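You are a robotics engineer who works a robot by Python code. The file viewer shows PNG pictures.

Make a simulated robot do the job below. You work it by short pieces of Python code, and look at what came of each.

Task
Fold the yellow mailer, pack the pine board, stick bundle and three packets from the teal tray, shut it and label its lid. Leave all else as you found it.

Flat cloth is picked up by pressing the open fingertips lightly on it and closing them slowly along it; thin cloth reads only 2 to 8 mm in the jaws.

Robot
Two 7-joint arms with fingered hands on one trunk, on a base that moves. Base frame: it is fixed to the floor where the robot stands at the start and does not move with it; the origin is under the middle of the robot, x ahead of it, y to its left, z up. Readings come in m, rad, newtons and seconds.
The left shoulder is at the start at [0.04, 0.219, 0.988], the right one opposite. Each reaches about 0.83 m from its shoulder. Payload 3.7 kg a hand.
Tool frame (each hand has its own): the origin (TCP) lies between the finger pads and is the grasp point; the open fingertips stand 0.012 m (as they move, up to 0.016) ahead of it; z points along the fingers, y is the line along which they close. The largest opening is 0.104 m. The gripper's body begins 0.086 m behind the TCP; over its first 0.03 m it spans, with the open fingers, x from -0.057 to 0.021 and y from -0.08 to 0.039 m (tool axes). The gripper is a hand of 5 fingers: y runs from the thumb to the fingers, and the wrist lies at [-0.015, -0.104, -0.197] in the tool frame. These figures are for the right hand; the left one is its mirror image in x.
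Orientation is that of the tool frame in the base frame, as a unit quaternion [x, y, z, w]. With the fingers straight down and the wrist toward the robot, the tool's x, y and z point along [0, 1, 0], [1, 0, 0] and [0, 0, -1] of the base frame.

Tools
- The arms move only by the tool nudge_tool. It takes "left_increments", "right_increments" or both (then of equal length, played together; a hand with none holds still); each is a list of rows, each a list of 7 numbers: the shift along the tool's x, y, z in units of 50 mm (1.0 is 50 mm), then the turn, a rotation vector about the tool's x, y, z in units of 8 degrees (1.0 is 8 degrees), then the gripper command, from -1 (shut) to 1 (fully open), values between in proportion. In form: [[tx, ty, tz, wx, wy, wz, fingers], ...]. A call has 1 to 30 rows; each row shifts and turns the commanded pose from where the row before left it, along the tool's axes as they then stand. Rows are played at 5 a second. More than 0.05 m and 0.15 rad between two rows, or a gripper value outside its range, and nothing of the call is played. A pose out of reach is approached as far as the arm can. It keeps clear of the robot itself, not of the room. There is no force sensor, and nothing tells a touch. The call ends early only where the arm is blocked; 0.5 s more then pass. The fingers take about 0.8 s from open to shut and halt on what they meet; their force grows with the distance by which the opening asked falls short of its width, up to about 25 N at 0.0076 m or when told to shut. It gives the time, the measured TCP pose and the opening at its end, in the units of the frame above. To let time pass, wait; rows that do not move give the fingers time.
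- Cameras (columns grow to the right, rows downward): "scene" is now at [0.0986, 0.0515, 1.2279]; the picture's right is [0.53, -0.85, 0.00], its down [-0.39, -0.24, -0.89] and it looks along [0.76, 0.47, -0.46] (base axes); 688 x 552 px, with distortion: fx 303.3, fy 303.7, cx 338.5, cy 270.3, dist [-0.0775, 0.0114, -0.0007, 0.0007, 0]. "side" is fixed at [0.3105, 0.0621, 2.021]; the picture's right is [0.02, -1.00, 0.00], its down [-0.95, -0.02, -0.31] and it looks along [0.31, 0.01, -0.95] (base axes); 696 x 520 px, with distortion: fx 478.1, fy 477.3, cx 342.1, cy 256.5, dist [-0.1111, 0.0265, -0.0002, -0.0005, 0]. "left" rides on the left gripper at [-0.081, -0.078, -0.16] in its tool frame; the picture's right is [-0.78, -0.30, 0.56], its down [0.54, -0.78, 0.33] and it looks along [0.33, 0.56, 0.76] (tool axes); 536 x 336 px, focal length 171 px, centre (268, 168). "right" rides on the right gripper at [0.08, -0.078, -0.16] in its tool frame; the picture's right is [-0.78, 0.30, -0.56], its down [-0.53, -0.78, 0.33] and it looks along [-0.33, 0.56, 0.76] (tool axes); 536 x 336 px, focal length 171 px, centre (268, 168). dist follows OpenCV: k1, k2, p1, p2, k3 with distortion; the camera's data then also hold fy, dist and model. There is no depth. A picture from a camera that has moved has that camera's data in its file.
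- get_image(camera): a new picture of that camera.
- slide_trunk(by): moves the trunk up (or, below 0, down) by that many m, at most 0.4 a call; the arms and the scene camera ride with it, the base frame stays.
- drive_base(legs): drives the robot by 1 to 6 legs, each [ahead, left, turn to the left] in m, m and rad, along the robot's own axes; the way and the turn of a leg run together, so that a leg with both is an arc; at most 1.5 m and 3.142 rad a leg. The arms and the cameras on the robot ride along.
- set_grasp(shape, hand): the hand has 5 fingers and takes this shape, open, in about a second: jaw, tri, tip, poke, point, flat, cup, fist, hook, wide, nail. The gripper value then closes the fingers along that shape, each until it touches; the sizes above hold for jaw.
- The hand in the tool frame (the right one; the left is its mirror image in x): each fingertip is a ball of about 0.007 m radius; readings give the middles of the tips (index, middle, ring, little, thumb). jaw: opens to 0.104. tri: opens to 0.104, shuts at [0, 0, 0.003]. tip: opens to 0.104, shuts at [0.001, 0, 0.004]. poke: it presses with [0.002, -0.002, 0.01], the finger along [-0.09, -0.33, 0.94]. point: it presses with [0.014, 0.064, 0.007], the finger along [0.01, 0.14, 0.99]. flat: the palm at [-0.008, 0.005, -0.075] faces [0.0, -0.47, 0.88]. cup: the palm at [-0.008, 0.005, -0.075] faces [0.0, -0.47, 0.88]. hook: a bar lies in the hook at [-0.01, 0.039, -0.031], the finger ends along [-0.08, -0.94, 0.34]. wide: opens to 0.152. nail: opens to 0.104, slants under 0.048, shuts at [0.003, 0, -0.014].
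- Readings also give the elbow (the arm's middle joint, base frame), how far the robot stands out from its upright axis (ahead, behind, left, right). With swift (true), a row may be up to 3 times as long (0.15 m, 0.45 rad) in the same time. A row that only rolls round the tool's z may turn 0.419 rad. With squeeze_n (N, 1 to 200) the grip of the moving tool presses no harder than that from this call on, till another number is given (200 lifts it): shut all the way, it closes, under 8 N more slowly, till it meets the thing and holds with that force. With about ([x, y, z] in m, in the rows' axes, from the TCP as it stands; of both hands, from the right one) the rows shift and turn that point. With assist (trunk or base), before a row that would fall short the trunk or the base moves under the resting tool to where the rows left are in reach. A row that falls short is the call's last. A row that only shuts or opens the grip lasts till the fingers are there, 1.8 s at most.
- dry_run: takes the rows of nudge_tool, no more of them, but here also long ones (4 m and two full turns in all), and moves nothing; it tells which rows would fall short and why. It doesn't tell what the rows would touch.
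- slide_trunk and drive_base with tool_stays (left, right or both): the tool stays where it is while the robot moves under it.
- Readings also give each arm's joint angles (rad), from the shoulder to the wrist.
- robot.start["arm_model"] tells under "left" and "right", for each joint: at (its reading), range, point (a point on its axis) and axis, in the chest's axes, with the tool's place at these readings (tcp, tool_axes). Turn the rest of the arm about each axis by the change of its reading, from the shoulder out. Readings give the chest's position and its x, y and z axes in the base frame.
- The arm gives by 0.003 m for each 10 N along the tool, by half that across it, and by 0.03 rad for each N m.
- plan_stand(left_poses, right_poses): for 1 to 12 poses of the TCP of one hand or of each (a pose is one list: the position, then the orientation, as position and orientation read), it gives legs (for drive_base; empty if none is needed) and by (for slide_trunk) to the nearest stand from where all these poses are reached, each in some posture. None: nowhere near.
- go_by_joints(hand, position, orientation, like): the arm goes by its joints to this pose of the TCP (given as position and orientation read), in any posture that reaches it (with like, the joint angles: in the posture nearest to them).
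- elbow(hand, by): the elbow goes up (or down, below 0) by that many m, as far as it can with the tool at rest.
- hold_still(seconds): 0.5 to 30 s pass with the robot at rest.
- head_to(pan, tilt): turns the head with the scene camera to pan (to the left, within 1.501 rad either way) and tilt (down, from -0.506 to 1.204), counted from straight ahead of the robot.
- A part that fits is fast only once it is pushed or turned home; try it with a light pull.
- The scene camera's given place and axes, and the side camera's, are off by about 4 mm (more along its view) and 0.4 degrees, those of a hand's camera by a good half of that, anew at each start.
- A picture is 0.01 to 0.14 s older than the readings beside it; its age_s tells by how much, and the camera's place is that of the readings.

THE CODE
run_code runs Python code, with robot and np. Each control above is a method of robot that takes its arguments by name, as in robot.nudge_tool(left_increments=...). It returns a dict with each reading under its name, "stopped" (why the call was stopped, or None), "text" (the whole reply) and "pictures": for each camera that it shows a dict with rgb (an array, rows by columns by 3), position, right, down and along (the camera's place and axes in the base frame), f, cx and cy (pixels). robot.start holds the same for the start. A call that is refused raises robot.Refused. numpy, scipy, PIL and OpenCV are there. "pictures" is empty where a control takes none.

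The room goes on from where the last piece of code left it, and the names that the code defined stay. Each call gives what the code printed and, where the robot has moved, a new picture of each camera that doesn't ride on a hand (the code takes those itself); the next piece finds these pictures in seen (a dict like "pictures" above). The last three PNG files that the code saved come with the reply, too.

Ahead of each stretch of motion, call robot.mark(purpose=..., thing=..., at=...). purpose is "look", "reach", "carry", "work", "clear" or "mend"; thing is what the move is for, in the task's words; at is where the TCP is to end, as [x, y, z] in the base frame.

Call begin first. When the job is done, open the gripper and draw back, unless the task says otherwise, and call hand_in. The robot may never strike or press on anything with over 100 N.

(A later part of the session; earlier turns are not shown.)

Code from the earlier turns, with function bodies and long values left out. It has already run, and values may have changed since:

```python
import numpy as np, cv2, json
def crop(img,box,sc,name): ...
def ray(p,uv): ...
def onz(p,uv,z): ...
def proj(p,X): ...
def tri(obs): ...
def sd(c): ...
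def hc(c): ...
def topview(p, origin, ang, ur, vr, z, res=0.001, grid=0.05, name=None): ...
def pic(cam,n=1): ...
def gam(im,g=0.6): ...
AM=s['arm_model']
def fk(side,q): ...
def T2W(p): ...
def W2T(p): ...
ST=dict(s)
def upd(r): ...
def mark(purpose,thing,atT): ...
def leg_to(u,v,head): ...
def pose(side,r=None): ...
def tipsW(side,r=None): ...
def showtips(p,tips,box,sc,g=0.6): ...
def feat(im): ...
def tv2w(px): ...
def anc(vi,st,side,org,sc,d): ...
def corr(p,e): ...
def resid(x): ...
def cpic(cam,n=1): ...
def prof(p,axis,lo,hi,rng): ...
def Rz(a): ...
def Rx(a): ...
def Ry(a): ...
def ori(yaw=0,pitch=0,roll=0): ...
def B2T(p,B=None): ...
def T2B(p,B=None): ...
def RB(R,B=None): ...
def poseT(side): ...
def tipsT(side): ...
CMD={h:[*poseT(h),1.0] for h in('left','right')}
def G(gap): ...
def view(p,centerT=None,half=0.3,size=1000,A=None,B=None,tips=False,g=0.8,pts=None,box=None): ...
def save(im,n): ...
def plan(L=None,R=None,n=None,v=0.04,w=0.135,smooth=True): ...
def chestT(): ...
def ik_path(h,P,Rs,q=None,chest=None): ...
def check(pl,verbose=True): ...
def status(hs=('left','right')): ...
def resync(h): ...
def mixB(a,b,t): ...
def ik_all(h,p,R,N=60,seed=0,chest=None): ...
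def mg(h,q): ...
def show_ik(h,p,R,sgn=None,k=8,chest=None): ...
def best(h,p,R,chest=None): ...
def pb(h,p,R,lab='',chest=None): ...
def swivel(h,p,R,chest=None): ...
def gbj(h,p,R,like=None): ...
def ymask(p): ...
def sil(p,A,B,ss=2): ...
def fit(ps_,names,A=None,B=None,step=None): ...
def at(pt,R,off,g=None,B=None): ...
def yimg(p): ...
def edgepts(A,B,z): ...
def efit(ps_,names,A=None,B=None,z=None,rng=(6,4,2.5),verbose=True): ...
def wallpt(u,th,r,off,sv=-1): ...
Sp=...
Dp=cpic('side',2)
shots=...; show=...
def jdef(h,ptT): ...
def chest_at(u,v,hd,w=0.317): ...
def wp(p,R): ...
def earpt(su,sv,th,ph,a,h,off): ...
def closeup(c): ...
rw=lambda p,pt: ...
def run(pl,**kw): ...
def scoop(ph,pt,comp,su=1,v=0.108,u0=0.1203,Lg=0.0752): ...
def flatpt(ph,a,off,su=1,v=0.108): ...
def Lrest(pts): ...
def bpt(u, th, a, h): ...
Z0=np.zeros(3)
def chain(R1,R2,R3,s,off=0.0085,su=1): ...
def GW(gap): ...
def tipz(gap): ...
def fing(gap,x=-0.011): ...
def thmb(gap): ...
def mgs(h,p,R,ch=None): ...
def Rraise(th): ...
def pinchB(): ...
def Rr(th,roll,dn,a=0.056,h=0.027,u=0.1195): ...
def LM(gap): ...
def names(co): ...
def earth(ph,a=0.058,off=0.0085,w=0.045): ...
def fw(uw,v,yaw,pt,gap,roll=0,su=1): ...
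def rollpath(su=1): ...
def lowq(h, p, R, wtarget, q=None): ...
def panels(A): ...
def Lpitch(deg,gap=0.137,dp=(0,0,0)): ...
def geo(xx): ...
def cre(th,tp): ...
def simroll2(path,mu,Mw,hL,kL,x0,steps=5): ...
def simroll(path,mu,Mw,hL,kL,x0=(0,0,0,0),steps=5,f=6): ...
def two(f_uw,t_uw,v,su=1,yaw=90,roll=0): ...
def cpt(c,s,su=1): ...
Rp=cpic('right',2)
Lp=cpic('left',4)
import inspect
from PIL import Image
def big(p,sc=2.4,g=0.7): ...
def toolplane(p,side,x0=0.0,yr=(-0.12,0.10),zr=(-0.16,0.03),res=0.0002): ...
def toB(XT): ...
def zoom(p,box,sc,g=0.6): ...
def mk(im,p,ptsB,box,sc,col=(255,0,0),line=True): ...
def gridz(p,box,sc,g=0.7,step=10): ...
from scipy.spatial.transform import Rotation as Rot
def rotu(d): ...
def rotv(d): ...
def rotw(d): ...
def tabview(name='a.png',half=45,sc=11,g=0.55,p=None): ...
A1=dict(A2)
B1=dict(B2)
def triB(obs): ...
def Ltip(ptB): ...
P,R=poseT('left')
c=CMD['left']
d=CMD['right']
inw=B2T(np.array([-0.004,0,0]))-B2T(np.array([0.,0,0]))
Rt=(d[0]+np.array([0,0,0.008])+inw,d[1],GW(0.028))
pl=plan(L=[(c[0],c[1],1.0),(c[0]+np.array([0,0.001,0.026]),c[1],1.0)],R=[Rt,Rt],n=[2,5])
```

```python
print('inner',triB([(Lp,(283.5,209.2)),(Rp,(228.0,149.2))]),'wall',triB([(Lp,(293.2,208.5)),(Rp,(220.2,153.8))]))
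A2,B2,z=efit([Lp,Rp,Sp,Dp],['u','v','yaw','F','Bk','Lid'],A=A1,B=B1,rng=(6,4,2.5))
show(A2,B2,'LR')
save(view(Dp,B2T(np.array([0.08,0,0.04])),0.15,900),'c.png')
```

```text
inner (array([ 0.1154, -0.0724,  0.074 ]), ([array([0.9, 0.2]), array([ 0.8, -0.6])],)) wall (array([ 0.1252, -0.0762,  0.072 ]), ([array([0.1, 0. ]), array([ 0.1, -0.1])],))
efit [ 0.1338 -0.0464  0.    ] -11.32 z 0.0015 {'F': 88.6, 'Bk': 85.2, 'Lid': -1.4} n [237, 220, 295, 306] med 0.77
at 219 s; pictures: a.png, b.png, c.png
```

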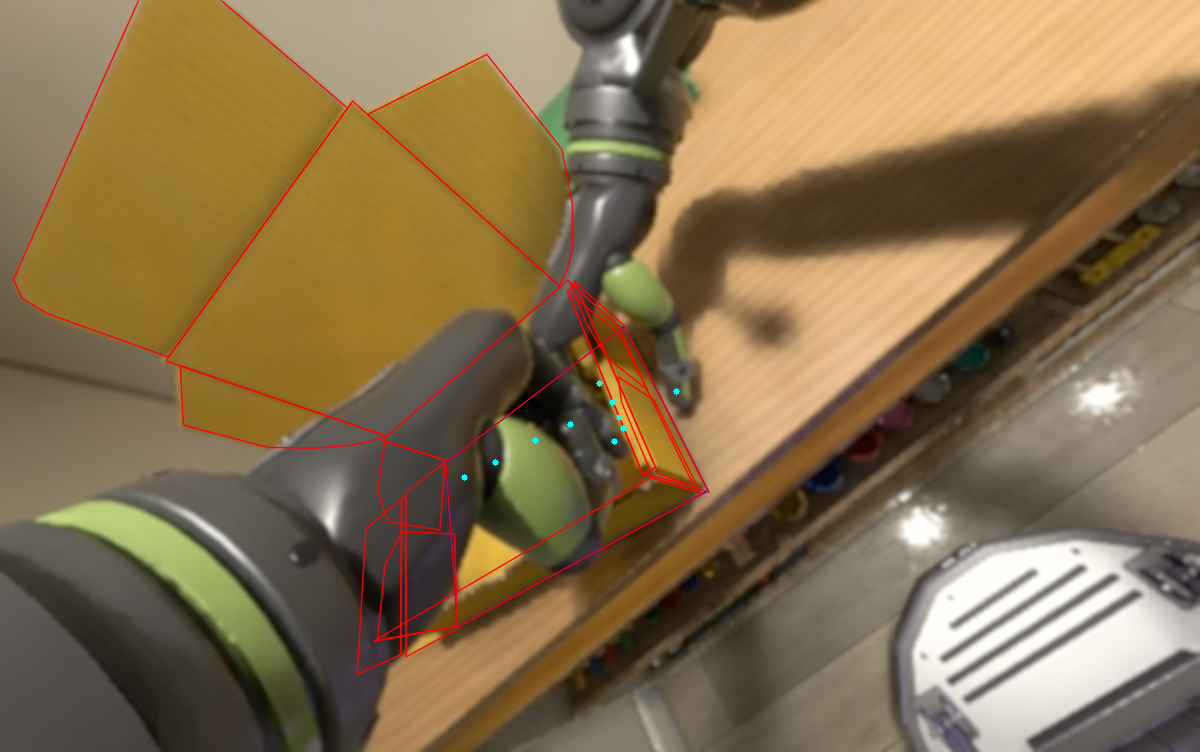

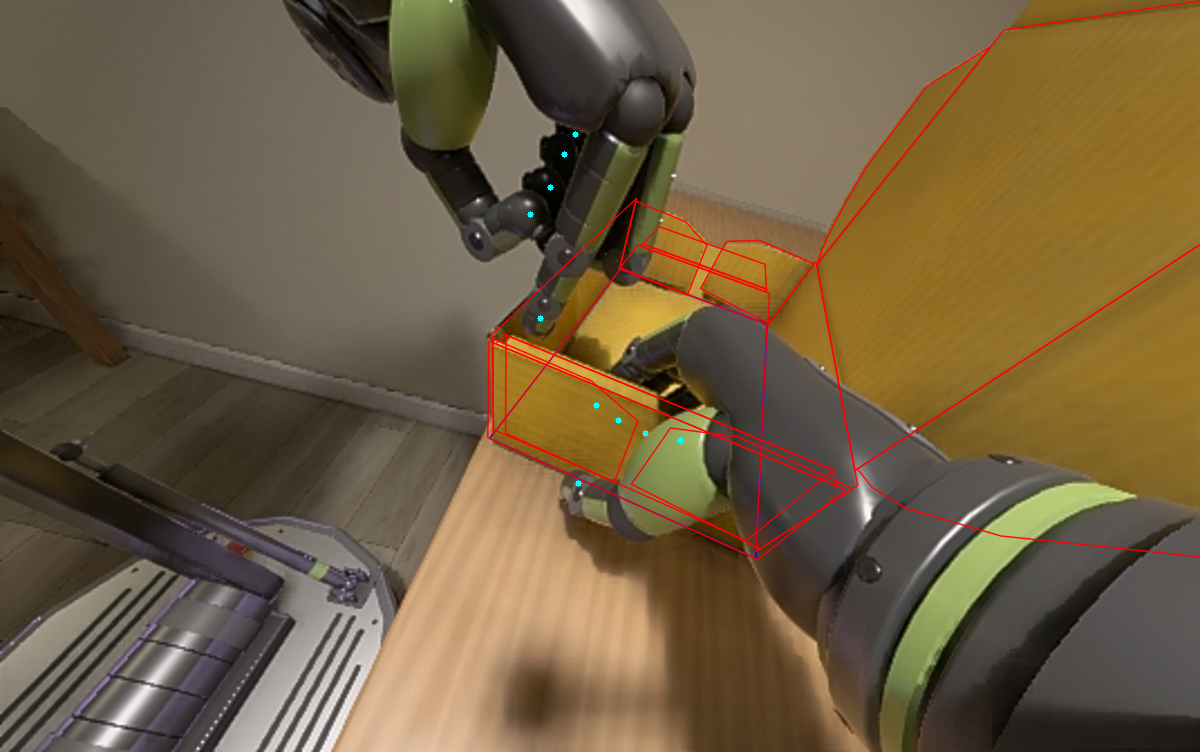

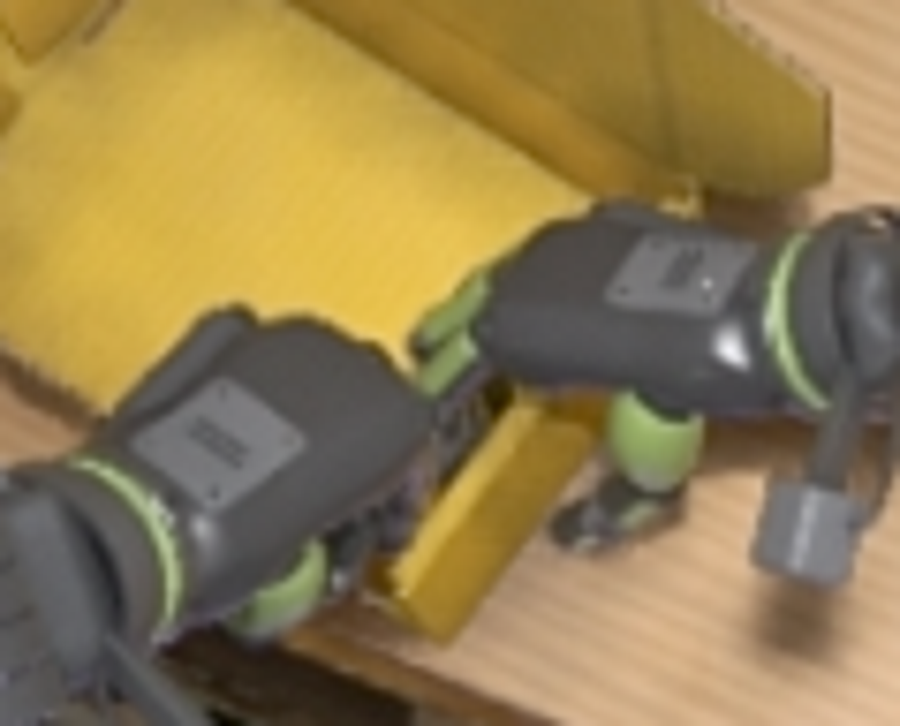

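```python
BOX=dict(B2); B1=dict(B2); A1=dict(A2); A1.update(Lid=0,Bk=84.5,F=87.5)
import dis
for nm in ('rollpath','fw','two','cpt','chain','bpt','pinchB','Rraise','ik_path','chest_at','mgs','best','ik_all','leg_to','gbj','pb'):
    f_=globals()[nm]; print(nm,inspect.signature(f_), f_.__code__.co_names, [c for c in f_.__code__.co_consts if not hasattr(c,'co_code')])
print(AM['left']['range'])
Wp=rollpath(-1)
print(type(Wp),len(Wp))
for w_ in (Wp if isinstance(Wp,list) else Wp[0]):
    p_,R_,g_=w_; gap=(g_+1)/2*0.152
    Rb_=RB().T@R_ if callable(RB) else None
    pitch=np.degrees(np.arcsin(R_[2,1]))
    print(np.round(T2B(p_),3),'pitch',round(pitch,1),'gap',round(gap,3),'fing',np.round(T2B(p_+R_@LM(gap)),3),'thumb',np.round(T2B(p_+R_@thmb(gap)),3))
```

```text
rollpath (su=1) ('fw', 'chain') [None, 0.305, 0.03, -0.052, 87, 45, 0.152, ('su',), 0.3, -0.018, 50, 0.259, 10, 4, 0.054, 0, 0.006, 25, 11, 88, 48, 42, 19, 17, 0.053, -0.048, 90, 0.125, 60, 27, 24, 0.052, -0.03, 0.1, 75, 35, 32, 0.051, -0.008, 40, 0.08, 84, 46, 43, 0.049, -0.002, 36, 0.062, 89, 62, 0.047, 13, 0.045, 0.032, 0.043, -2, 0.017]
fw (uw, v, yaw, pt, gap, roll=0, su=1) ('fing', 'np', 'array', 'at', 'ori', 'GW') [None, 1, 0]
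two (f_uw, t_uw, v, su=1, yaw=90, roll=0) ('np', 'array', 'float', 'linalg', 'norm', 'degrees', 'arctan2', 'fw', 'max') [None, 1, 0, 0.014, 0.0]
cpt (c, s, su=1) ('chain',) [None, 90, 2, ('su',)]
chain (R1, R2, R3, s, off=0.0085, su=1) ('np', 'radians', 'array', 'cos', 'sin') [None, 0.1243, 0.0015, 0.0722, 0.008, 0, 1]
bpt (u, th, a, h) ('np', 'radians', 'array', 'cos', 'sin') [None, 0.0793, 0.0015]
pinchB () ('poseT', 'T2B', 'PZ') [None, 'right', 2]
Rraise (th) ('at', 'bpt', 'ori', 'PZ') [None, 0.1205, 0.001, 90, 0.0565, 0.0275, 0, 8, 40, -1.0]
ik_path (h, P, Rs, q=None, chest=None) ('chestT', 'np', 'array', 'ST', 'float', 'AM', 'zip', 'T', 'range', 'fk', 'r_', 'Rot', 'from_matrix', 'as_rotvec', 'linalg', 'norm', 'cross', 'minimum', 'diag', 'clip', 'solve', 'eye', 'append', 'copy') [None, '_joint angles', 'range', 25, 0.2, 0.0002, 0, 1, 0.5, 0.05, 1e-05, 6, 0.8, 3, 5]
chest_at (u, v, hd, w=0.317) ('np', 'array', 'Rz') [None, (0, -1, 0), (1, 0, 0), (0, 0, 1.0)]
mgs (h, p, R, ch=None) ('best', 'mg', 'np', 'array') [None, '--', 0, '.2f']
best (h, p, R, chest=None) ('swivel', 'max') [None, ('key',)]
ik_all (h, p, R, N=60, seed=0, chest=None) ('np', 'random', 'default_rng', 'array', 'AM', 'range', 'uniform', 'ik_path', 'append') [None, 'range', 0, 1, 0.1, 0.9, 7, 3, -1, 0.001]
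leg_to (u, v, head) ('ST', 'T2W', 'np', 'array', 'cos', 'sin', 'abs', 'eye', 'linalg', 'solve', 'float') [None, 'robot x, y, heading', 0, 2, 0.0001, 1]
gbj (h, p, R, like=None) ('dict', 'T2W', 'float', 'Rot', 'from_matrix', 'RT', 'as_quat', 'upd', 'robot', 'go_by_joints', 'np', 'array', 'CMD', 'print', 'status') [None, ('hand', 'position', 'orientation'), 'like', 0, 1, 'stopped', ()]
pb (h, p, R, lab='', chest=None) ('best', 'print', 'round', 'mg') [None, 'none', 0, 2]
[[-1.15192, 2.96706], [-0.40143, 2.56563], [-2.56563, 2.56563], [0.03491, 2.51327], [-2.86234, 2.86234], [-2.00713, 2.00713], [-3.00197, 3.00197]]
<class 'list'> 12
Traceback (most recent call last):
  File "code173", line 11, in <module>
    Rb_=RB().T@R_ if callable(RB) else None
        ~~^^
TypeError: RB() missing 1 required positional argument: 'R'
at 219 s; pictures: none, as the robot has not moved
```

```python
def desc(w_):
    p_,R_,g_=w_; gap=(g_+1)/2*0.152
    pitch=np.degrees(np.arcsin(R_[2,1]))
    print(np.round(T2B(p_),3),'pitch',round(pitch,1),'gap',round(gap,3),'fing',np.round(T2B(p_+R_@LM(gap)),3),'thumb',np.round(T2B(p_+R_@thmb(gap)),3),'wrist',np.round(T2B(p_+R_@np.array([0.015,-0.104,-0.197])),3))
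for w_ in Wp: desc(w_)
print('flat path')
for uw in ((0.152,0.153),(0.135,0.142),(0.115,0.138)): desc(fw(uw,-0.007,90,46,0.14,su=-1))
for c_ in (45,70,95,108,135,155,170): print(c_,np.round(cpt(c_,0.055),4),end=' '); desc(two(cpt(c_,0.055),(0.135,0.047),-0.007,su=-1))
print(chestT())
```

```text
[-0.354 -0.066 -0.038] pitch 45.0 gap 0.152 fing [-0.305 -0.052  0.03 ] thumb [-0.422 -0.069 -0.087] wrist [-0.567 -0.062  0.028]
[-0.343 -0.065 -0.09 ] pitch 50.0 gap 0.152 fing [-0.3   -0.052 -0.018] thumb [-0.407 -0.069 -0.145] wrist [-0.561 -0.062 -0.043]
[-0.302 -0.065 -0.09 ] pitch 50.0 gap 0.152 fing [-0.259 -0.052 -0.018] thumb [-0.366 -0.069 -0.145] wrist [-0.52  -0.062 -0.043]
[-0.3   -0.065 -0.053] pitch 50.0 gap 0.152 fing [-0.257 -0.052  0.018] thumb [-0.364 -0.069 -0.108] wrist [-0.518 -0.062 -0.006]
[-0.285 -0.065 -0.001] pitch 48.0 gap 0.152 fing [-0.239 -0.052  0.069] thumb [-0.351 -0.067 -0.053] wrist [-0.502 -0.057  0.054]
[-0.248 -0.059  0.056] pitch 45.0 gap 0.125 fing [-0.201 -0.048  0.107] thumb [-0.3   -0.059  0.009] wrist [-0.461 -0.044  0.122]
[-0.195 -0.041  0.088] pitch 42.0 gap 0.1 fing [-0.15  -0.03   0.123] thumb [-0.236 -0.041  0.048] wrist [-0.404 -0.026  0.165]
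[-0.145 -0.019  0.09 ] pitch 40.0 gap 0.08 fing [-0.105 -0.008  0.116] thumb [-0.178 -0.019  0.057] wrist [-0.351 -0.004  0.175]
[-0.114 -0.013  0.077] pitch 36.0 gap 0.062 fing [-0.079 -0.002  0.093] thumb [-0.141 -0.013  0.05 ] wrist [-0.314  0.002  0.175]
[-0.105 -0.013  0.061] pitch 13.0 gap 0.047 fing [-0.074 -0.002  0.06 ] thumb [-0.134 -0.013  0.048] wrist [-0.251  0.002  0.229]
[-0.11  -0.013  0.048] pitch 0.0 gap 0.032 fing [-0.087 -0.002  0.041] thumb [-0.133 -0.013  0.042] wrist [-0.214  0.002  0.245]
[-0.117 -0.013  0.039] pitch -2.0 gap 0.017 fing [-0.102 -0.002  0.033] thumb [-0.133 -0.013  0.035] wrist [-0.214  0.002  0.24 ]
flat path
[ 0.104 -0.018  0.092] pitch 46.0 gap 0.14 fing [ 0.152 -0.007  0.153] thumb [ 0.044 -0.018  0.043] wrist [-0.11  -0.003  0.154]
[ 0.087 -0.018  0.081] pitch 46.0 gap 0.14 fing [ 0.135 -0.007  0.142] thumb [ 0.027 -0.018  0.032] wrist [-0.127 -0.003  0.143]
[ 0.067 -0.018  0.077] pitch 46.0 gap 0.14 fing [ 0.115 -0.007  0.138] thumb [ 0.007 -0.018  0.028] wrist [-0.147 -0.003  0.139]
45 [0.0884 0.126 ] [ 0.107 -0.018  0.084] pitch 59.4 gap 0.078 fing [ 0.089 -0.007  0.126] thumb [ 0.134 -0.018  0.046] wrist [-0.01  -0.003 -0.106]
70 [0.0709 0.1071] [ 0.099 -0.018  0.073] pitch 43.1 gap 0.074 fing [ 0.071 -0.007  0.107] thumb [ 0.134 -0.018  0.046] wrist [ 0.04  -0.003 -0.142]
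95 [0.0629 0.0828] [ 0.096 -0.018  0.059] pitch 26.4 gap 0.067 fing [ 0.063 -0.007  0.083] thumb [ 0.135 -0.018  0.046] wrist [ 0.102 -0.003 -0.163]
108 [0.0629 0.0695] [ 0.097 -0.018  0.052] pitch 17.3 gap 0.062 fing [ 0.063 -0.007  0.07 ] thumb [ 0.135 -0.018  0.046] wrist [ 0.138 -0.003 -0.167]
135 [0.072  0.0439] [ 0.104 -0.018  0.038] pitch -2.8 gap 0.049 fing [ 0.072 -0.007  0.044] thumb [ 0.135 -0.018  0.046] wrist [ 0.217 -0.003 -0.153]
155 [0.0855 0.0292] [ 0.113 -0.018  0.032] pitch -19.8 gap 0.039 fing [ 0.085 -0.007  0.03 ] thumb [ 0.135 -0.018  0.046] wrist [ 0.277 -0.003 -0.119]
170 [0.0984 0.0217] [ 0.121 -0.018  0.029] pitch -34.7 gap 0.03 fing [ 0.098 -0.007  0.022] thumb [ 0.136 -0.018  0.046] wrist [ 0.318 -0.003 -0.074]
(array([ 0.35371429, -0.523298  ,  0.3807    ]), array([[-3.03979580e-03, -1.00000483e+00, -9.20311382e-04],
       [ 1.00000483e+00, -3.03979580e-03,  2.32444121e-03],
       [-2.30000000e-03, -1.00000000e-03,  1.00000000e+00]]))
at 219 s; pictures: none, as the robot has not moved
```

```python
def DIPL(gap):  # back knuckle of the middle finger, left hand
    return LM(gap)+np.array([0,0.006,-0.009])
def lpath(v0=-0.035,v1=-0.012):
    W=[]
    def kn(uw,v,pt,gap): return at([uw[0],v+0.011,uw[1]],ori(-90,pt),DIPL(gap),GW(gap))
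    W.append(kn((-0.300,0.020),v0-0.005,48,0.15))
    W.append(kn((-0.293,-0.020),v0,50,0.15))
    W.append(kn((-0.256,-0.020),v0,50,0.15))
    for R1 in (3,18,36,54,70,82):
        c=0.11*R1*min(1,R1/60+0.3)
        uw=chain(R1,c,c,0.052+0.004*R1/90,off=0.0095,su=-1)
        t=R1/82
        W.append(kn(uw,v0+(v1-v0)*t*t*0.7,50-4*t,0.15-0.01*t))
    W.append(fw((-0.115,0.138),v1+0.011-0.003,-90,46,0.125,su=-1))
    for c_,s_,tw,tu in ((45,0.055,0.052,0.141),(70,0.054,0.048,0.138),(95,0.052,0.044,0.136),(115,0.050,0.041,0.135),(135,0.047,0.038,0.134),(155,0.044,0.034,0.1335),(170,0.042,0.031,0.1335)):
        W.append(two(cpt(c_,s_,su=-1),(-tu,tw),v1+0.011,su=-1))
    return W
Bsave=dict(BOX)
BOX=dict(p=np.array([0.50,-0.105,0]),yaw=19.0)
Wl=lpath()
for w_ in Wl: desc(w_); 
print(np.round(Wl[9][1],2),np.round(Wl[10][1],2),np.round(Wl[8][1],2))
BOX=Bsave
```

```text
[-0.344 -0.04  -0.059] pitch 48.0 gap 0.15 fing [-0.297 -0.029  0.01 ] thumb [-0.408 -0.04  -0.111] wrist [-0.56  -0.025 -0.005]
[-0.334 -0.035 -0.101] pitch 50.0 gap 0.15 fing [-0.29  -0.024 -0.03 ] thumb [-0.397 -0.035 -0.155] wrist [-0.551 -0.02  -0.054]
[-0.297 -0.035 -0.101] pitch 50.0 gap 0.15 fing [-0.253 -0.024 -0.03 ] thumb [-0.36  -0.035 -0.155] wrist [-0.514 -0.02  -0.054]
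[-0.298 -0.035 -0.081] pitch 49.9 gap 0.15 fing [-0.254 -0.024 -0.011] thumb [-0.361 -0.035 -0.135] wrist [-0.516 -0.02  -0.034]
[-0.295 -0.034 -0.043] pitch 49.1 gap 0.148 fing [-0.25  -0.023  0.025] thumb [-0.357 -0.034 -0.096] wrist [-0.512 -0.019  0.008]
[-0.278 -0.032  0.002] pitch 48.2 gap 0.146 fing [-0.232 -0.021  0.068] thumb [-0.339 -0.032 -0.05 ] wrist [-0.494 -0.017  0.056]
[-0.246 -0.028  0.038] pitch 47.4 gap 0.143 fing [-0.199 -0.017  0.102] thumb [-0.307 -0.028 -0.013] wrist [-0.461 -0.013  0.095]
[-0.21  -0.023  0.059] pitch 46.6 gap 0.141 fing [-0.162 -0.012  0.121] thumb [-0.27  -0.023  0.009] wrist [-0.424 -0.008  0.119]
[-0.18  -0.019  0.066] pitch 46.0 gap 0.14 fing [-0.132 -0.008  0.127] thumb [-0.24  -0.019  0.017] wrist [-0.394 -0.004  0.128]
[-0.069  0.007  0.086] pitch 46.0 gap 0.125 fing [-0.115 -0.004  0.138] thumb [-0.018  0.007  0.039] wrist [ 0.145 -0.008  0.148]
[-0.119 -0.012  0.092] pitch 54.6 gap 0.077 fing [-0.088 -0.001  0.126] thumb [-0.142 -0.012  0.053] wrist [-0.34   0.003  0.122]
[-0.109 -0.012  0.082] pitch 41.6 gap 0.074 fing [-0.072 -0.001  0.106] thumb [-0.139 -0.012  0.049] wrist [-0.317  0.003  0.16 ]
[-0.104 -0.012  0.069] pitch 29.1 gap 0.066 fing [-0.066 -0.001  0.083] thumb [-0.136 -0.012  0.045] wrist [-0.291  0.003  0.191]
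[-0.104 -0.012  0.059] pitch 19.6 gap 0.056 fing [-0.068 -0.001  0.064] thumb [-0.135 -0.012  0.042] wrist [-0.268  0.003  0.21 ]
[-0.107 -0.012  0.051] pitch 11.6 gap 0.044 fing [-0.078 -0.001  0.049] thumb [-0.134 -0.012  0.039] wrist [-0.249  0.003  0.223]
[-0.113 -0.012  0.043] pitch 6.8 gap 0.03 fing [-0.09  -0.001  0.039] thumb [-0.134 -0.012  0.035] wrist [-0.239  0.003  0.227]
[-0.118 -0.012  0.039] pitch 6.1 gap 0.019 fing [-0.101 -0.001  0.034] thumb [-0.134 -0.012  0.032] wrist [-0.242  0.003  0.223]
[[ 0.33 -0.66 -0.68]
 [-0.95 -0.23 -0.23]
 [ 0.    0.72 -0.69]] [[-0.33  0.55  0.77]
 [ 0.95  0.19  0.27]
 [ 0.    0.81 -0.58]] [[-0.33  0.66  0.68]
 [ 0.95  0.23  0.23]
 [ 0.    0.72 -0.69]]
at 219 s; pictures: none, as the robot has not moved
```

```python
def lpath(v0=-0.035,v1=-0.012):
    W=[]
    def kn(uw,v,pt,gap): return at([uw[0],v+0.011,uw[1]],ori(-90,pt),DIPL(gap),GW(gap))
    W.append(kn((-0.305,0.015),v0-0.005,48,0.15))
    W.append(kn((-0.297,-0.022),v0,50,0.15))
    W.append(kn((-0.258,-0.024),v0,50,0.15))
    for R1 in (3,18,36,54,70,82):
        c=0.11*R1*min(1,R1/60+0.3)
        uw=chain(R1,c,c,0.053+0.009*(R1/82)**2,off=0.0095,su=-1)
        t=R1/82
        W.append(kn(uw,v0+(v1-v0)*t*t*0.8,50-3*t,0.15-0.012*t))
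    W.append(fw((-0.113,0.136),v1+0.011-0.002,90,48,0.115,su=-1))
    for c_,s_,tw,tu in ((45,0.055,0.054,0.142),(70,0.054,0.048,0.138),(95,0.052,0.044,0.136),(115,0.050,0.041,0.135),(135,0.047,0.038,0.134),(155,0.044,0.034,0.1335),(170,0.042,0.031,0.1335)):
        W.append(two(cpt(c_,s_,su=-1),(-tu,tw),v1+0.011,su=-1))
    return W
def qpath(h,W,n=3,q=None,chest=None,start=None):
    from scipy.spatial.transform import Slerp
    P=[];Rs=[]; prev=start or (CMD[h][0],CMD[h][1])
    for w_ in W:
        k=max(n,int(np.linalg.norm(w_[0]-prev[0])/0.02)+1,int(Rot.from_matrix(w_[1]@prev[1].T).magnitude()/0.08)+1)
        sl=Slerp([0,1],Rot.from_matrix([prev[1],w_[1]]))
        for t in np.linspace(0,1,k+1)[1:]:
            P.append(prev[0]+(w_[0]-prev[0])*t); Rs.append(sl(t).as_matrix())
        prev=w_
    return ik_path(h,np.array(P),np.array(Rs),q=q,chest=chest),P
res,P_=qpath('left',[(CMD['left'][0]+[0,0,0.02],CMD['left'][1],1)])
print(type(res),[np.shape(x) for x in res])
```

```text
Traceback (most recent call last):
  File "code176", line 28, in <module>
    print(type(res),[np.shape(x) for x in res])
                     ~~~~~~~~^^^
ValueError: setting an array element with a sequence. The requested array has an inhomogeneous shape after 1 dimensions. The detected shape was (4,) + inhomogeneous part.
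at 219 s; pictures: none, as the robot has not moved
```

```python
print(len(res)); print(res[0])
```

```text
3
(array([ 0.44835567,  0.59875493, -0.69437084,  2.36878593,  0.38403624,
       -1.66839275,  0.74309456]), np.float64(5.10766950976181e-05), array([-0.03227863, -0.35445017,  0.1454411 ]), array([ 0.19353219, -0.23790981,  0.29230097]))
at 219 s; pictures: none, as the robot has not moved
```

```python
def summ(h,res,lab=''):
    Q=np.array([r_[0] for r_ in res]); E=np.array([r_[1] for r_ in res]); EL=np.array([r_[2] for r_ in res]); WR=np.array([r_[3] for r_ in res])
    rg=np.array(AM[h]['range']); m=np.minimum(Q-rg[:,0],rg[:,1]-Q).min(0)
    print(lab,h,'err %.4f'%E.max(),'margins',np.round(m,2),'|q6|min %.2f'%np.abs(Q[:,5]).min(),'elbow u',np.round([EL[:,0].min(),EL[:,0].max()],2),'v max %.2f'%EL[:,1].max(),'w',np.round([EL[:,2].min(),EL[:,2].max()],2),'wrist w min %.2f'%WR[:,2].min(),'qend',np.round(Q[-1],2))
    return Q
Bsave=dict(BOX)
P,R=poseT('right'); tcpB=T2B(P); print(tcpB)
for bu in (0.44,0.48,0.52):
    BOX=dict(p=np.array([bu,-0.105,0]),yaw=19.0)
    Wl=lpath()
    pre=[at([-0.33,-0.05,0.10],ori(-80,35),Z0,1.0)]
    res,_=qpath('left',pre+Wl); Q=summ('left',res,bu)
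    Wr=[at([0.120,-0.022,0.033],rotu(-5)@ori(93,10),Z0,-1)]
    res,_=qpath('right',Wr); Q=summ('right',res,bu)
BOX=Bsave
```

```text
[ 0.12170702 -0.0201277   0.0319    ]
0.44 left err 0.0022 margins [0.   0.77 0.   0.   0.08 0.47 0.66] |q6|min 0.06 elbow u [-0.18  0.03] v max -0.19 w [0.14 0.46] wrist w min -0.06 qend [ 1.88  0.37 -2.57  2.06  2.79  0.26 -1.09]
0.44 right err 0.0002 margins [1.92 0.48 1.72 1.01 1.13 0.3  1.49] |q6|min 1.36 elbow u [0.58 0.76] v max -0.24 w [0.17 0.2 ] wrist w min 0.18 qend [ 0.77  0.65 -0.72  1.26  1.73 -1.71 -1.51]
0.48 left err 0.0087 margins [0.   0.75 0.17 0.   2.35 0.46 1.48] |q6|min 0.00 elbow u [-0.18  0.04] v max -0.19 w [0.15 0.43] wrist w min -0.06 qend [ 1.77  0.35 -2.39  2.02  0.18 -0.29  1.51]
0.48 right err 0.0002 margins [1.92 0.48 1.72 1.01 1.11 0.25 1.41] |q6|min 1.36 elbow u [0.58 0.77] v max -0.24 w [0.17 0.21] wrist w min 0.18 qend [ 0.78  0.7  -0.71  1.2   1.75 -1.75 -1.59]
0.52 left err 0.0147 margins [0.67 0.72 0.34 0.   2.34 0.45 1.85] |q6|min 0.01 elbow u [-0.18  0.05] v max -0.18 w [0.15 0.4 ] wrist w min -0.06 qend [ 1.65  0.32 -2.22  1.96  0.53 -0.38  1.14]
0.52 right err 0.0002 margins [1.92 0.48 1.72 1.01 1.09 0.21 1.31] |q6|min 1.36 elbow u [0.58 0.78] v max -0.24 w [0.17 0.22] wrist w min 0.18 qend [ 0.8   0.75 -0.71  1.12  1.77 -1.8  -1.69]
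at 219 s; pictures: none, as the robot has not moved
```

```python
BOX=dict(p=np.array([0.48,-0.105,0]),yaw=19.0); Wl=lpath(); BOX=Bsave
s=swivel('left',Wl[2][0],Wl[2][1]); print(type(s),len(s)); print(s[0]); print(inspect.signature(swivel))
```

```text
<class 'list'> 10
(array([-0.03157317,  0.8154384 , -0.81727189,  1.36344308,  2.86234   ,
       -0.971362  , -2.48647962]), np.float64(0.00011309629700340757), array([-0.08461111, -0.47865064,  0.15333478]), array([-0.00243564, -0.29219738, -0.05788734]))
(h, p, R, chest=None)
at 219 s; pictures: none, as the robot has not moved
```

```python
rgL=np.array(AM['left']['range'])
def sweep(h,p,R,q0,chest,steps=14,d=0.12):
    # walk the null space both ways from q0
    out=[]
    base=ik_path(h,np.array([p]*3),np.array([R]*3),q=np.array(q0),chest=chest)[-1]
    return base
def listsw(h,w_,chest,N=40):
    sols=ik_all(h,w_[0],w_[1],N=N,chest=chest)
    rg=np.array(AM[h]['range']); rows=[]
    for s_ in sols:
        q=s_[0]
        if q[5]<0 and abs(q[4])<2.3: rows.append((s_[2][2],s_[2][0],s_[2][1],np.minimum(q-rg[:,0],rg[:,1]-q).min(),q))
    rows.sort(key=lambda x:x[0]); return rows
import time; t0=time.time()
for bu,ru,rv in ((0.50,0.355,-0.523),(0.50,0.28,-0.56)):
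    BOX=dict(p=np.array([bu,-0.105,0]),yaw=19.0); Wl=lpath(); BOX=Bsave
    ch=chest_at(ru,rv,0.0,0.3807)
    print('---',bu,ru,rv)
    for i in (0,2,5,8,10,12,16):
        rows=listsw('left',Wl[i],ch,N=25)
        print(i,[ (round(r_[0],2),round(r_[1],2),round(r_[3],2),np.round(r_[4][4:],1).tolist()) for r_ in rows[::max(1,len(rows)//4)]])
print(time.time()-t0)
```

```text
--- 0.5 0.355 -0.523
0 [(np.float64(0.07), np.float64(0.18), np.float64(0.0), [1.4, -2.0, -1.8]), (np.float64(0.08), np.float64(0.09), np.float64(0.37), [1.7, -1.6, -1.8]), (np.float64(0.08), np.float64(0.09), np.float64(0.38), [1.7, -1.6, -1.8]), (np.float64(0.27), np.float64(-0.11), np.float64(0.0), [-2.2, -1.2, 3.0])]
2 [(np.float64(0.07), np.float64(0.16), np.float64(0.22), [1.4, -1.8, -2.0]), (np.float64(0.22), np.float64(-0.07), np.float64(0.0), [-2.1, -1.2, 3.0]), (np.float64(0.23), np.float64(-0.06), np.float64(0.02), [-2.1, -1.2, 3.0])]
5 [(np.float64(0.07), np.float64(0.19), np.float64(0.21), [1.4, -1.8, -1.6]), (np.float64(0.08), np.float64(0.24), np.float64(0.0), [1.3, -2.0, -1.6]), (np.float64(0.13), np.float64(-0.05), np.float64(0.65), [2.1, -0.9, -1.8]), (np.float64(0.14), np.float64(-0.06), np.float64(0.63), [2.2, -0.8, -1.8]), (np.float64(0.31), np.float64(-0.11), np.float64(0.0), [-2.1, -1.0, 2.9])]
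8 [(np.float64(0.07), np.float64(0.09), np.float64(0.47), [1.5, -1.1, -1.2]), (np.float64(0.08), np.float64(0.23), np.float64(0.08), [1.2, -1.7, -1.3]), (np.float64(0.11), np.float64(-0.02), np.float64(0.47), [1.7, -0.7, -1.2]), (np.float64(0.13), np.float64(-0.06), np.float64(0.47), [1.9, -0.5, -1.3]), (np.float64(0.16), np.float64(-0.08), np.float64(0.47), [2.1, -0.4, -1.4])]
10 [(np.float64(0.08), np.float64(0.25), np.float64(0.03), [1.2, -1.5, -1.4]), (np.float64(0.09), np.float64(0.02), np.float64(0.55), [1.7, -0.7, -1.3]), (np.float64(0.11), np.float64(-0.01), np.float64(0.55), [1.8, -0.5, -1.3])]
12 [(np.float64(0.07), np.float64(0.09), np.float64(0.48), [1.0, -1.1, -0.7]), (np.float64(0.09), np.float64(0.26), np.float64(0.0), [0.7, -1.6, -1.1]), (np.float64(0.09), np.float64(0.26), np.float64(0.0), [0.7, -1.6, -1.1])]
16 [(np.float64(0.08), np.float64(0.2), np.float64(0.22), [0.4, -1.7, -0.8]), (np.float64(0.09), np.float64(0.25), np.float64(0.06), [0.3, -1.7, -0.9]), (np.float64(0.09), np.float64(0.26), np.float64(0.0), [0.3, -1.8, -1.0]), (np.float64(0.45), np.float64(0.08), np.float64(0.1), [-0.1, -0.3, 1.9])]
--- 0.5 0.28 -0.56
0 [(np.float64(0.07), np.float64(0.14), np.float64(0.11), [1.2, -1.9, -1.8]), (np.float64(0.12), np.float64(-0.11), np.float64(0.58), [2.3, -0.9, -2.0]), (np.float64(0.25), np.float64(-0.16), np.float64(0.02), [-2.1, -1.0, 3.0])]
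2 [(np.float64(0.07), np.float64(0.07), np.float64(0.37), [1.6, -1.4, -1.9]), (np.float64(0.08), np.float64(0.15), np.float64(0.09), [1.2, -1.7, -2.0]), (np.float64(0.08), np.float64(-0.04), np.float64(0.73), [2.1, -1.0, -2.0])]
5 [(np.float64(0.08), np.float64(0.15), np.float64(0.11), [1.3, -1.6, -1.6]), (np.float64(0.08), np.float64(0.15), np.float64(0.11), [1.3, -1.6, -1.6]), (np.float64(0.11), np.float64(-0.09), np.float64(0.69), [2.0, -0.7, -1.7]), (np.float64(0.25), np.float64(-0.17), np.float64(0.0), [-2.2, -0.6, 3.0])]
8 [(np.float64(0.08), np.float64(0.16), np.float64(0.07), [1.1, -1.4, -1.3]), (np.float64(0.08), np.float64(-0.03), np.float64(0.6), [1.5, -0.7, -1.1]), (np.float64(0.08), np.float64(0.17), np.float64(0.04), [1.1, -1.4, -1.3]), (np.float64(0.21), np.float64(-0.13), np.float64(0.0), [-2.1, -0.1, 3.0])]
10 [(np.float64(0.08), np.float64(0.01), np.float64(0.59), [1.5, -0.7, -1.2]), (np.float64(0.09), np.float64(0.18), np.float64(0.02), [1.1, -1.3, -1.4]), (np.float64(0.09), np.float64(0.19), np.float64(0.0), [1.1, -1.3, -1.4]), (np.float64(0.09), np.float64(0.19), np.float64(0.0), [1.1, -1.3, -1.4]), (np.float64(0.1), np.float64(-0.04), np.float64(0.73), [1.7, -0.4, -1.2]), (np.float64(0.2), np.float64(-0.09), np.float64(0.0), [-2.1, -0.2, 3.0]), (np.float64(0.2), np.float64(-0.09), np.float64(0.0), [-2.1, -0.2, 3.0])]
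12 [(np.float64(0.08), np.float64(0.11), np.float64(0.28), [0.8, -1.2, -0.8]), (np.float64(0.09), np.float64(0.19), np.float64(0.0), [0.6, -1.4, -1.0]), (np.float64(0.09), np.float64(0.19), np.float64(0.0), [0.6, -1.4, -1.0])]
16 [(np.float64(0.1), np.float64(0.19), np.float64(0.0), [0.3, -1.6, -0.8]), (np.float64(0.1), np.float64(0.19), np.float64(0.0), [0.3, -1.6, -0.8]), (np.float64(0.43), np.float64(0.07), np.float64(0.19), [0.3, -0.2, 1.7])]
10.878946781158447
at 219 s; pictures: none, as the robot has not moved
```

```python
BN=dict(p=np.array([0.50,-0.105,0]),yaw=19.0)
RbR=rotu(8)@ori(90,4)
r0=at([0.1200,-0.018,0.036],rotu(-12)@ori(94,8),Z0,GW(0.034))
r1=at([0.1205,-0.012,0.038],RbR,Z0,GW(0.024))
r2=at([0.1205,-0.012,0.038],RbR,Z0,-1)
Bm=dict(p=np.array([0.31,-0.066,0]),yaw=5.0)
r3=at([0.1205,-0.012,0.038],RbR,Z0,-1,B=Bm)
r4=at([0.1205,-0.012,0.038],rotw(4)@RbR,Z0,-1,B=BN)
l1=(np.array([0.195,-0.138,0.112]),ori(-28,10),1.0)
l2=(np.array([0.175,-0.20,0.098]),ori(-50,28),1.0)
l3=at([-0.33,-0.072,0.055],ori(-87,42),Z0,1.0,B=BN)
print(l3[0], r3[0], r4[0])
pl=plan(L=[l1,l2,l3,l3,l3],R=[r0,r1,r2,r3,r4],n=[4,4,3,7,7]); check(pl)
res=ik_path('left',pl['left']['P'],pl['left']['R']); summ('left',res)
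res=ik_path('right',pl['right']['P'],pl['right']['R']); summ('right',res)
print(np.round(pl['right']['g'],2)); print(np.round(pl['right']['P'],3))
```

```text
[ 0.21141978 -0.28051483  0.055     ] [ 0.43108733 -0.06745207  0.038     ] [ 0.61784181 -0.07711526  0.038     ]
left 25 rows; ik err 0.0002 q end [-0.28  1.38 -0.71  2.2   0.17  0.45  0.45] elbow min u,w -0.179 0.144 max v -0.359 wrist min u,w 0.011 0.132
right 25 rows; ik err 0.0002 q end [ 0.77  0.88 -0.81  1.4   1.81 -1.51 -1.71] elbow min u,w 0.569 0.166 max v -0.237 wrist min u,w 0.363 0.175
dry: every row is in reach
 left err 0.0002 margins [0.57 1.   1.86 0.08 2.11 0.36 2.26] |q6|min 0.09 elbow u [-0.18 -0.03] v max -0.36 w [0.14 0.34] wrist w min 0.13 qend [-0.28  1.38 -0.71  2.2   0.17  0.45  0.45]
 right err 0.0002 margins [1.91 0.43 1.49 0.84 1.05 0.49 1.29] |q6|min 1.10 elbow u [0.57 0.81] v max -0.24 w [0.17 0.24] wrist w min 0.17 qend [ 0.77  0.88 -0.81  1.4   1.81 -1.51 -1.71]
[-0.63 -0.61 -0.59 -0.57 -0.55 -0.59 -0.62 -0.65 -0.68 -0.79 -0.89 -1.
 -1.   -1.   -1.   -1.   -1.   -1.   -1.   -1.   -1.   -1.   -1.   -1.
 -1.   -1.  ]
[[ 0.248 -0.087  0.032]
 [ 0.248 -0.087  0.034]
 [ 0.248 -0.088  0.034]
 [ 0.248 -0.088  0.035]
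 [ 0.248 -0.088  0.036]
 [ 0.248 -0.087  0.037]
 [ 0.249 -0.085  0.037]
 [ 0.249 -0.083  0.038]
 [ 0.25  -0.082  0.038]
 [ 0.25  -0.082  0.038]
 [ 0.25  -0.082  0.038]
 [ 0.25  -0.082  0.038]
 [ 0.256 -0.081  0.038]
 [ 0.275 -0.079  0.038]
 [ 0.302 -0.076  0.038]
 [ 0.334 -0.073  0.038]
 [ 0.368 -0.07   0.038]
 [ 0.402 -0.068  0.038]
 [ 0.431 -0.067  0.038]
 [ 0.457 -0.068  0.038]
 [ 0.484 -0.068  0.038]
 [ 0.51  -0.069  0.038]
 [ 0.537 -0.07   0.038]
 [ 0.564 -0.072  0.038]
 [ 0.591 -0.074  0.038]
 [ 0.618 -0.077  0.038]]
at 219 s; pictures: scene, side
```

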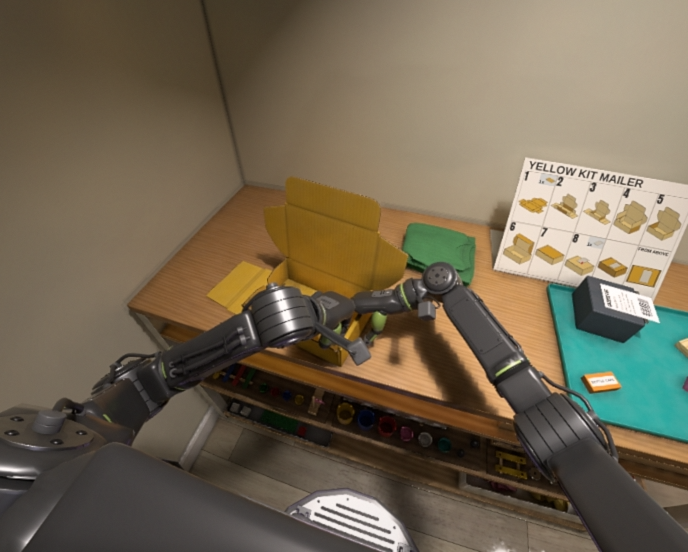

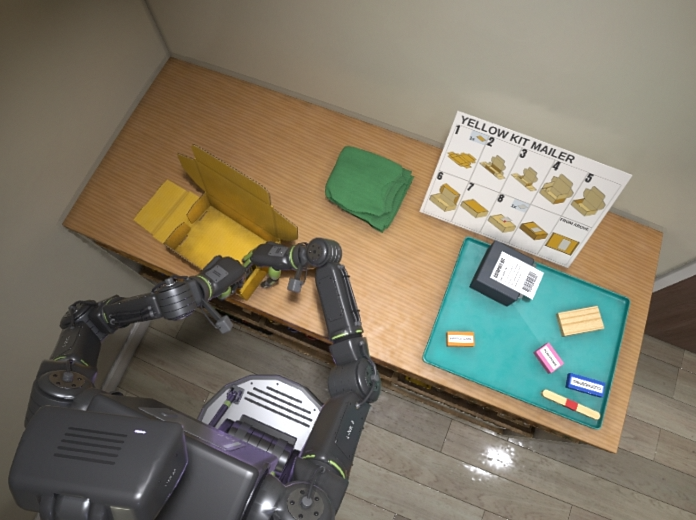

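```python
mark('carry','yellow mailer',r4[0])
l1=(np.array([0.200,-0.140,0.112]),ori(-26,8),1.0)
l2=(np.array([0.165,-0.160,0.112]),ori(-32,14),1.0)
Bm1=dict(p=np.array([0.31,-0.068,0]),yaw=5.0)
Bm2=dict(p=np.array([0.475,-0.099,0]),yaw=17.0)
r3=at([0.1205,-0.012,0.038],rotw(2)@RbR,Z0,-1,B=Bm1)
r35=at([0.1205,-0.012,0.038],rotw(4)@RbR,Z0,-1,B=Bm2)
pl=plan(L=[l1,l2,l2,l2,l2,l2],R=[r0,r1,r2,r3,r35,r4],n=[3,3,2,7,5,2]); 
for i in (6,7): pl['right']['rows'][i][6]=-1
check(pl)
run(pl,squeeze_n=200)
shots(3)
A2,B2,z=efit([Lp,Rp,Sp,Dp],['u','v','yaw','F','Bk'],A=A1,B=BN,rng=(12,8,4,2.5))
show(A2,B2,'LRS')
```

```text
left 22 rows; ik err 0.0002 q end [ 0.    1.15 -0.32  2.47  0.69 -0.9   0.48] elbow min u,w -0.15 0.144 max v -0.359 wrist min u,w 0.073 0.278
right 22 rows; ik err 0.0002 q end [ 0.77  0.88 -0.81  1.4   1.81 -1.51 -1.71] elbow min u,w 0.569 0.167 max v -0.237 wrist min u,w 0.363 0.175
dry: every row is in reach
TEXT: ["left joints allow a turn about the tool's z of: [4.538, -0.175]", "right joints allow a turn about the tool's z of: [3.142, -1.745]"]
left T [ 0.166  -0.1589  0.1111] err mm [ 1.   1.1 -0.9] deg [-0.2 -0.2  0.1] gap 0.0 q [0.045, 1.15, -0.365, 2.47, 0.686, -0.901, 0.499] elbow [-0.15 -0.46  0.25]
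right T [ 0.6176 -0.0841  0.0325] err mm [-0.3 -7.  -5.5] deg [-0.9  1.5 -0.9] gap 0.0043 q [0.742, 0.89, -0.796, 1.393, 1.84, -1.504, -1.726] elbow [ 0.81 -0.33  0.24]
efit [ 0.497  -0.1017  0.    ] 16.25 z 0.0015 {'F': 86.2, 'Bk': 85.3} n [292, 241, 375, 314] med 0.91
at 225 s; pictures: scene, side, a.png, b.png, c.png
```

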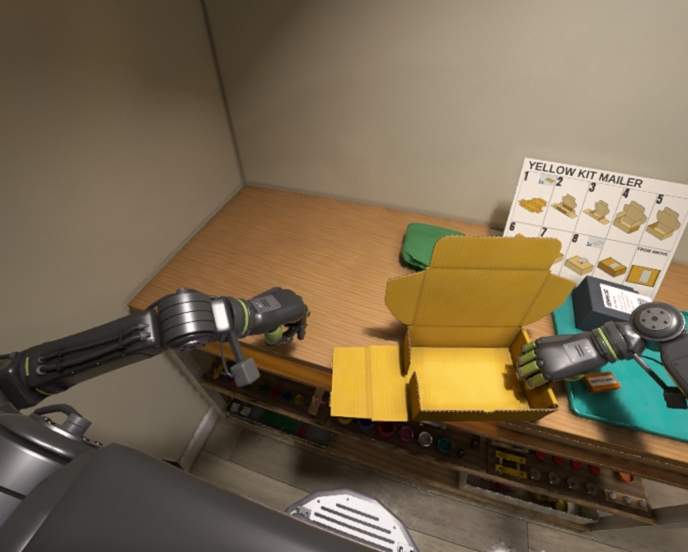

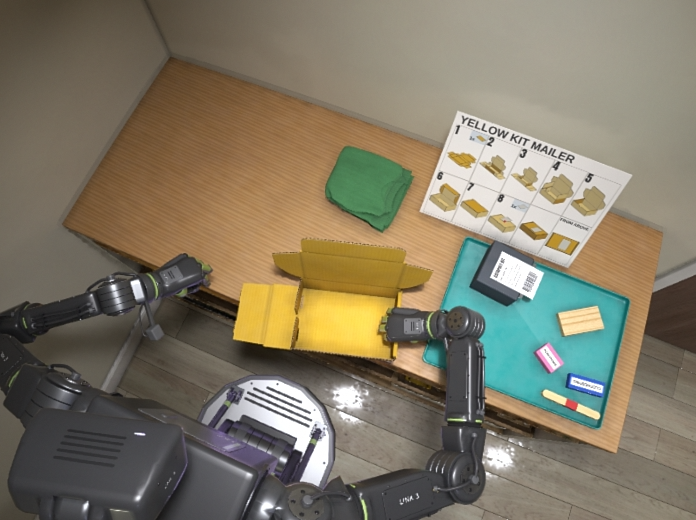

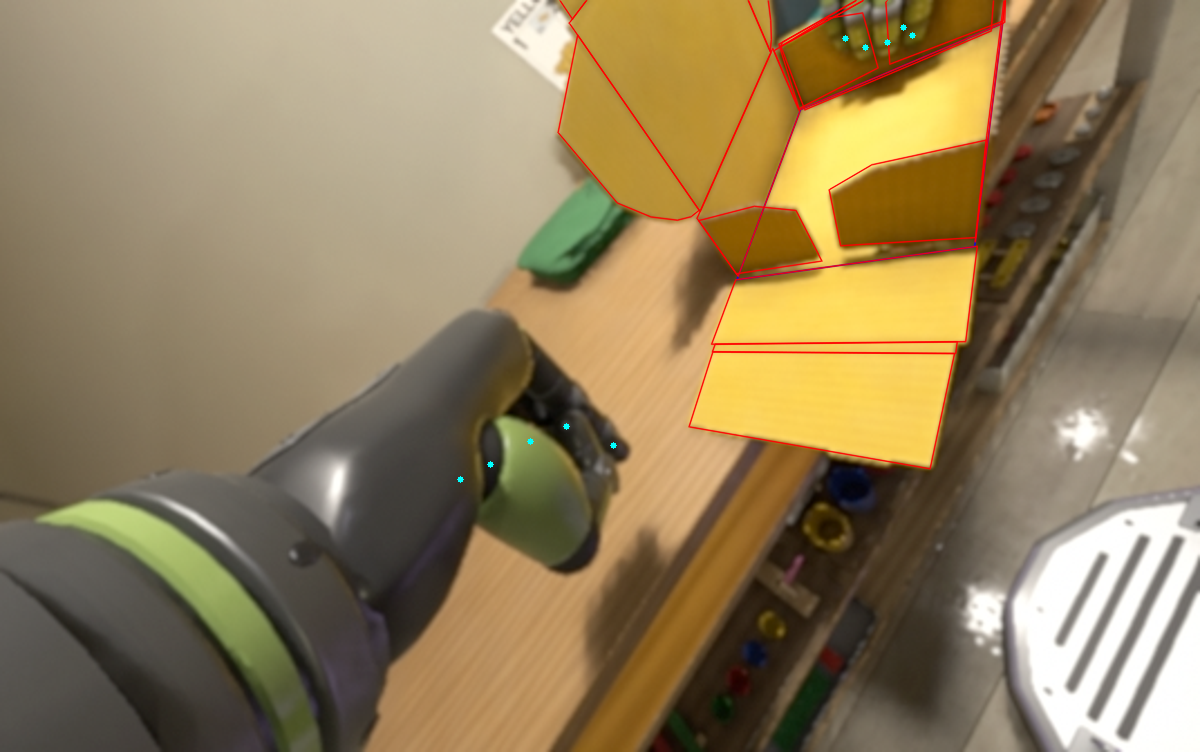

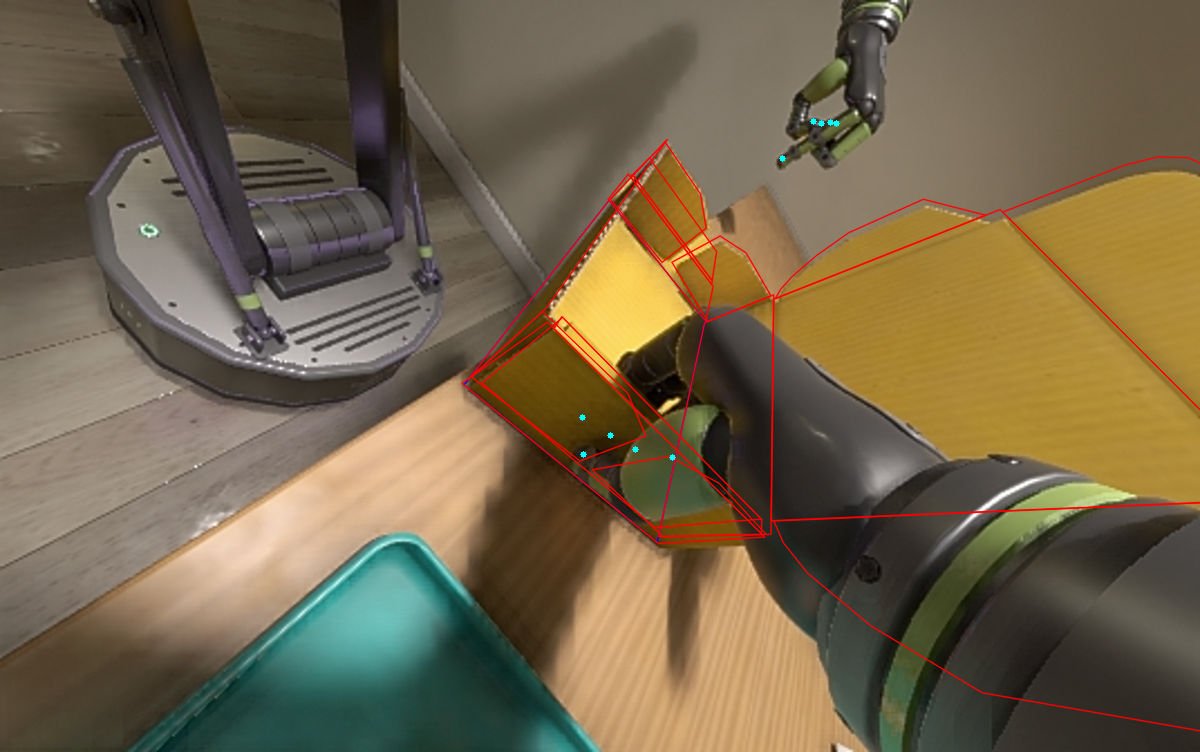

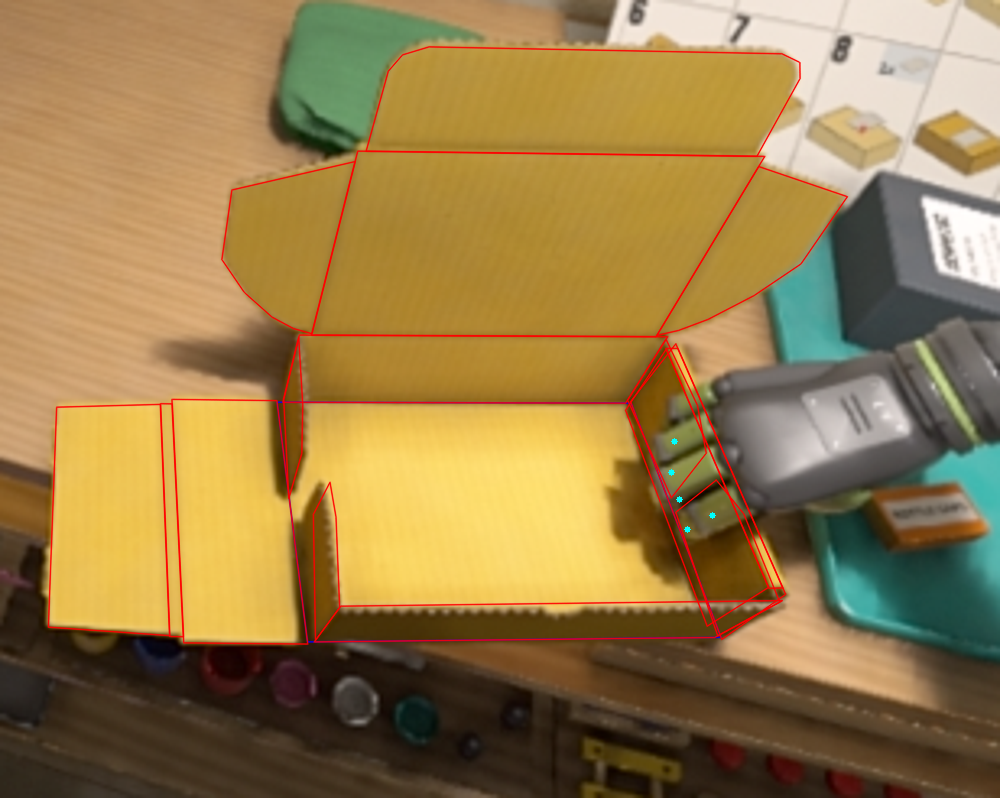

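```python
BOX=dict(B2); B1=dict(B2); A1=dict(A2)
P,R=poseT('right'); CMD['right'][0]=P+np.array([0,0,0.0015]); CMD['right'][1]=Rot.from_rotvec(np.radians([-0.3,0.0,0.2])).as_matrix()@R
print(T2B(tipsT('right')))
for u_ in (-0.30,-0.277,-0.25,-0.12):
    print('edge v at u',u_,( -0.151-BOX['p'][1]-u_*np.sin(np.radians(BOX['yaw'])))/np.cos(np.radians(BOX['yaw'])))
Wl=lpath(v0=-0.048,v1=-0.012)
rows=listsw('left',Wl[0],None,N=80)
for r_ in rows: print(np.round(r_[:4],2),np.round(r_[4],2))
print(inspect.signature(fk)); print(ST['left_joint angles'])
```

```text
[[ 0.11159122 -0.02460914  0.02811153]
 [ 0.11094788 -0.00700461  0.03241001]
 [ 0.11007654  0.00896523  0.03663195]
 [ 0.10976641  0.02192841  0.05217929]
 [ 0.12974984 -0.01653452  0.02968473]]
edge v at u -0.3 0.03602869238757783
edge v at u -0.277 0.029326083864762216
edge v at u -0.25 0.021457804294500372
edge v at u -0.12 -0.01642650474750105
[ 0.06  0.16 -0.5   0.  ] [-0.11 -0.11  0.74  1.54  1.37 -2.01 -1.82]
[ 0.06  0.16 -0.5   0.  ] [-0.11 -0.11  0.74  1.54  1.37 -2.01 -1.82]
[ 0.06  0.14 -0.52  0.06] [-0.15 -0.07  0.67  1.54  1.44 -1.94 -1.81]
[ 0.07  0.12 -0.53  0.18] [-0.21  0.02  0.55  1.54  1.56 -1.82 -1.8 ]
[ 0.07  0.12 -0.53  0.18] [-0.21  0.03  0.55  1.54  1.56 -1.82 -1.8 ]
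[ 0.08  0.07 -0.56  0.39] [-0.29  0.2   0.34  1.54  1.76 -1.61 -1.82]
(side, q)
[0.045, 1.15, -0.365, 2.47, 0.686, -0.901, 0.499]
at 225 s; pictures: none, as the robot has not moved
```

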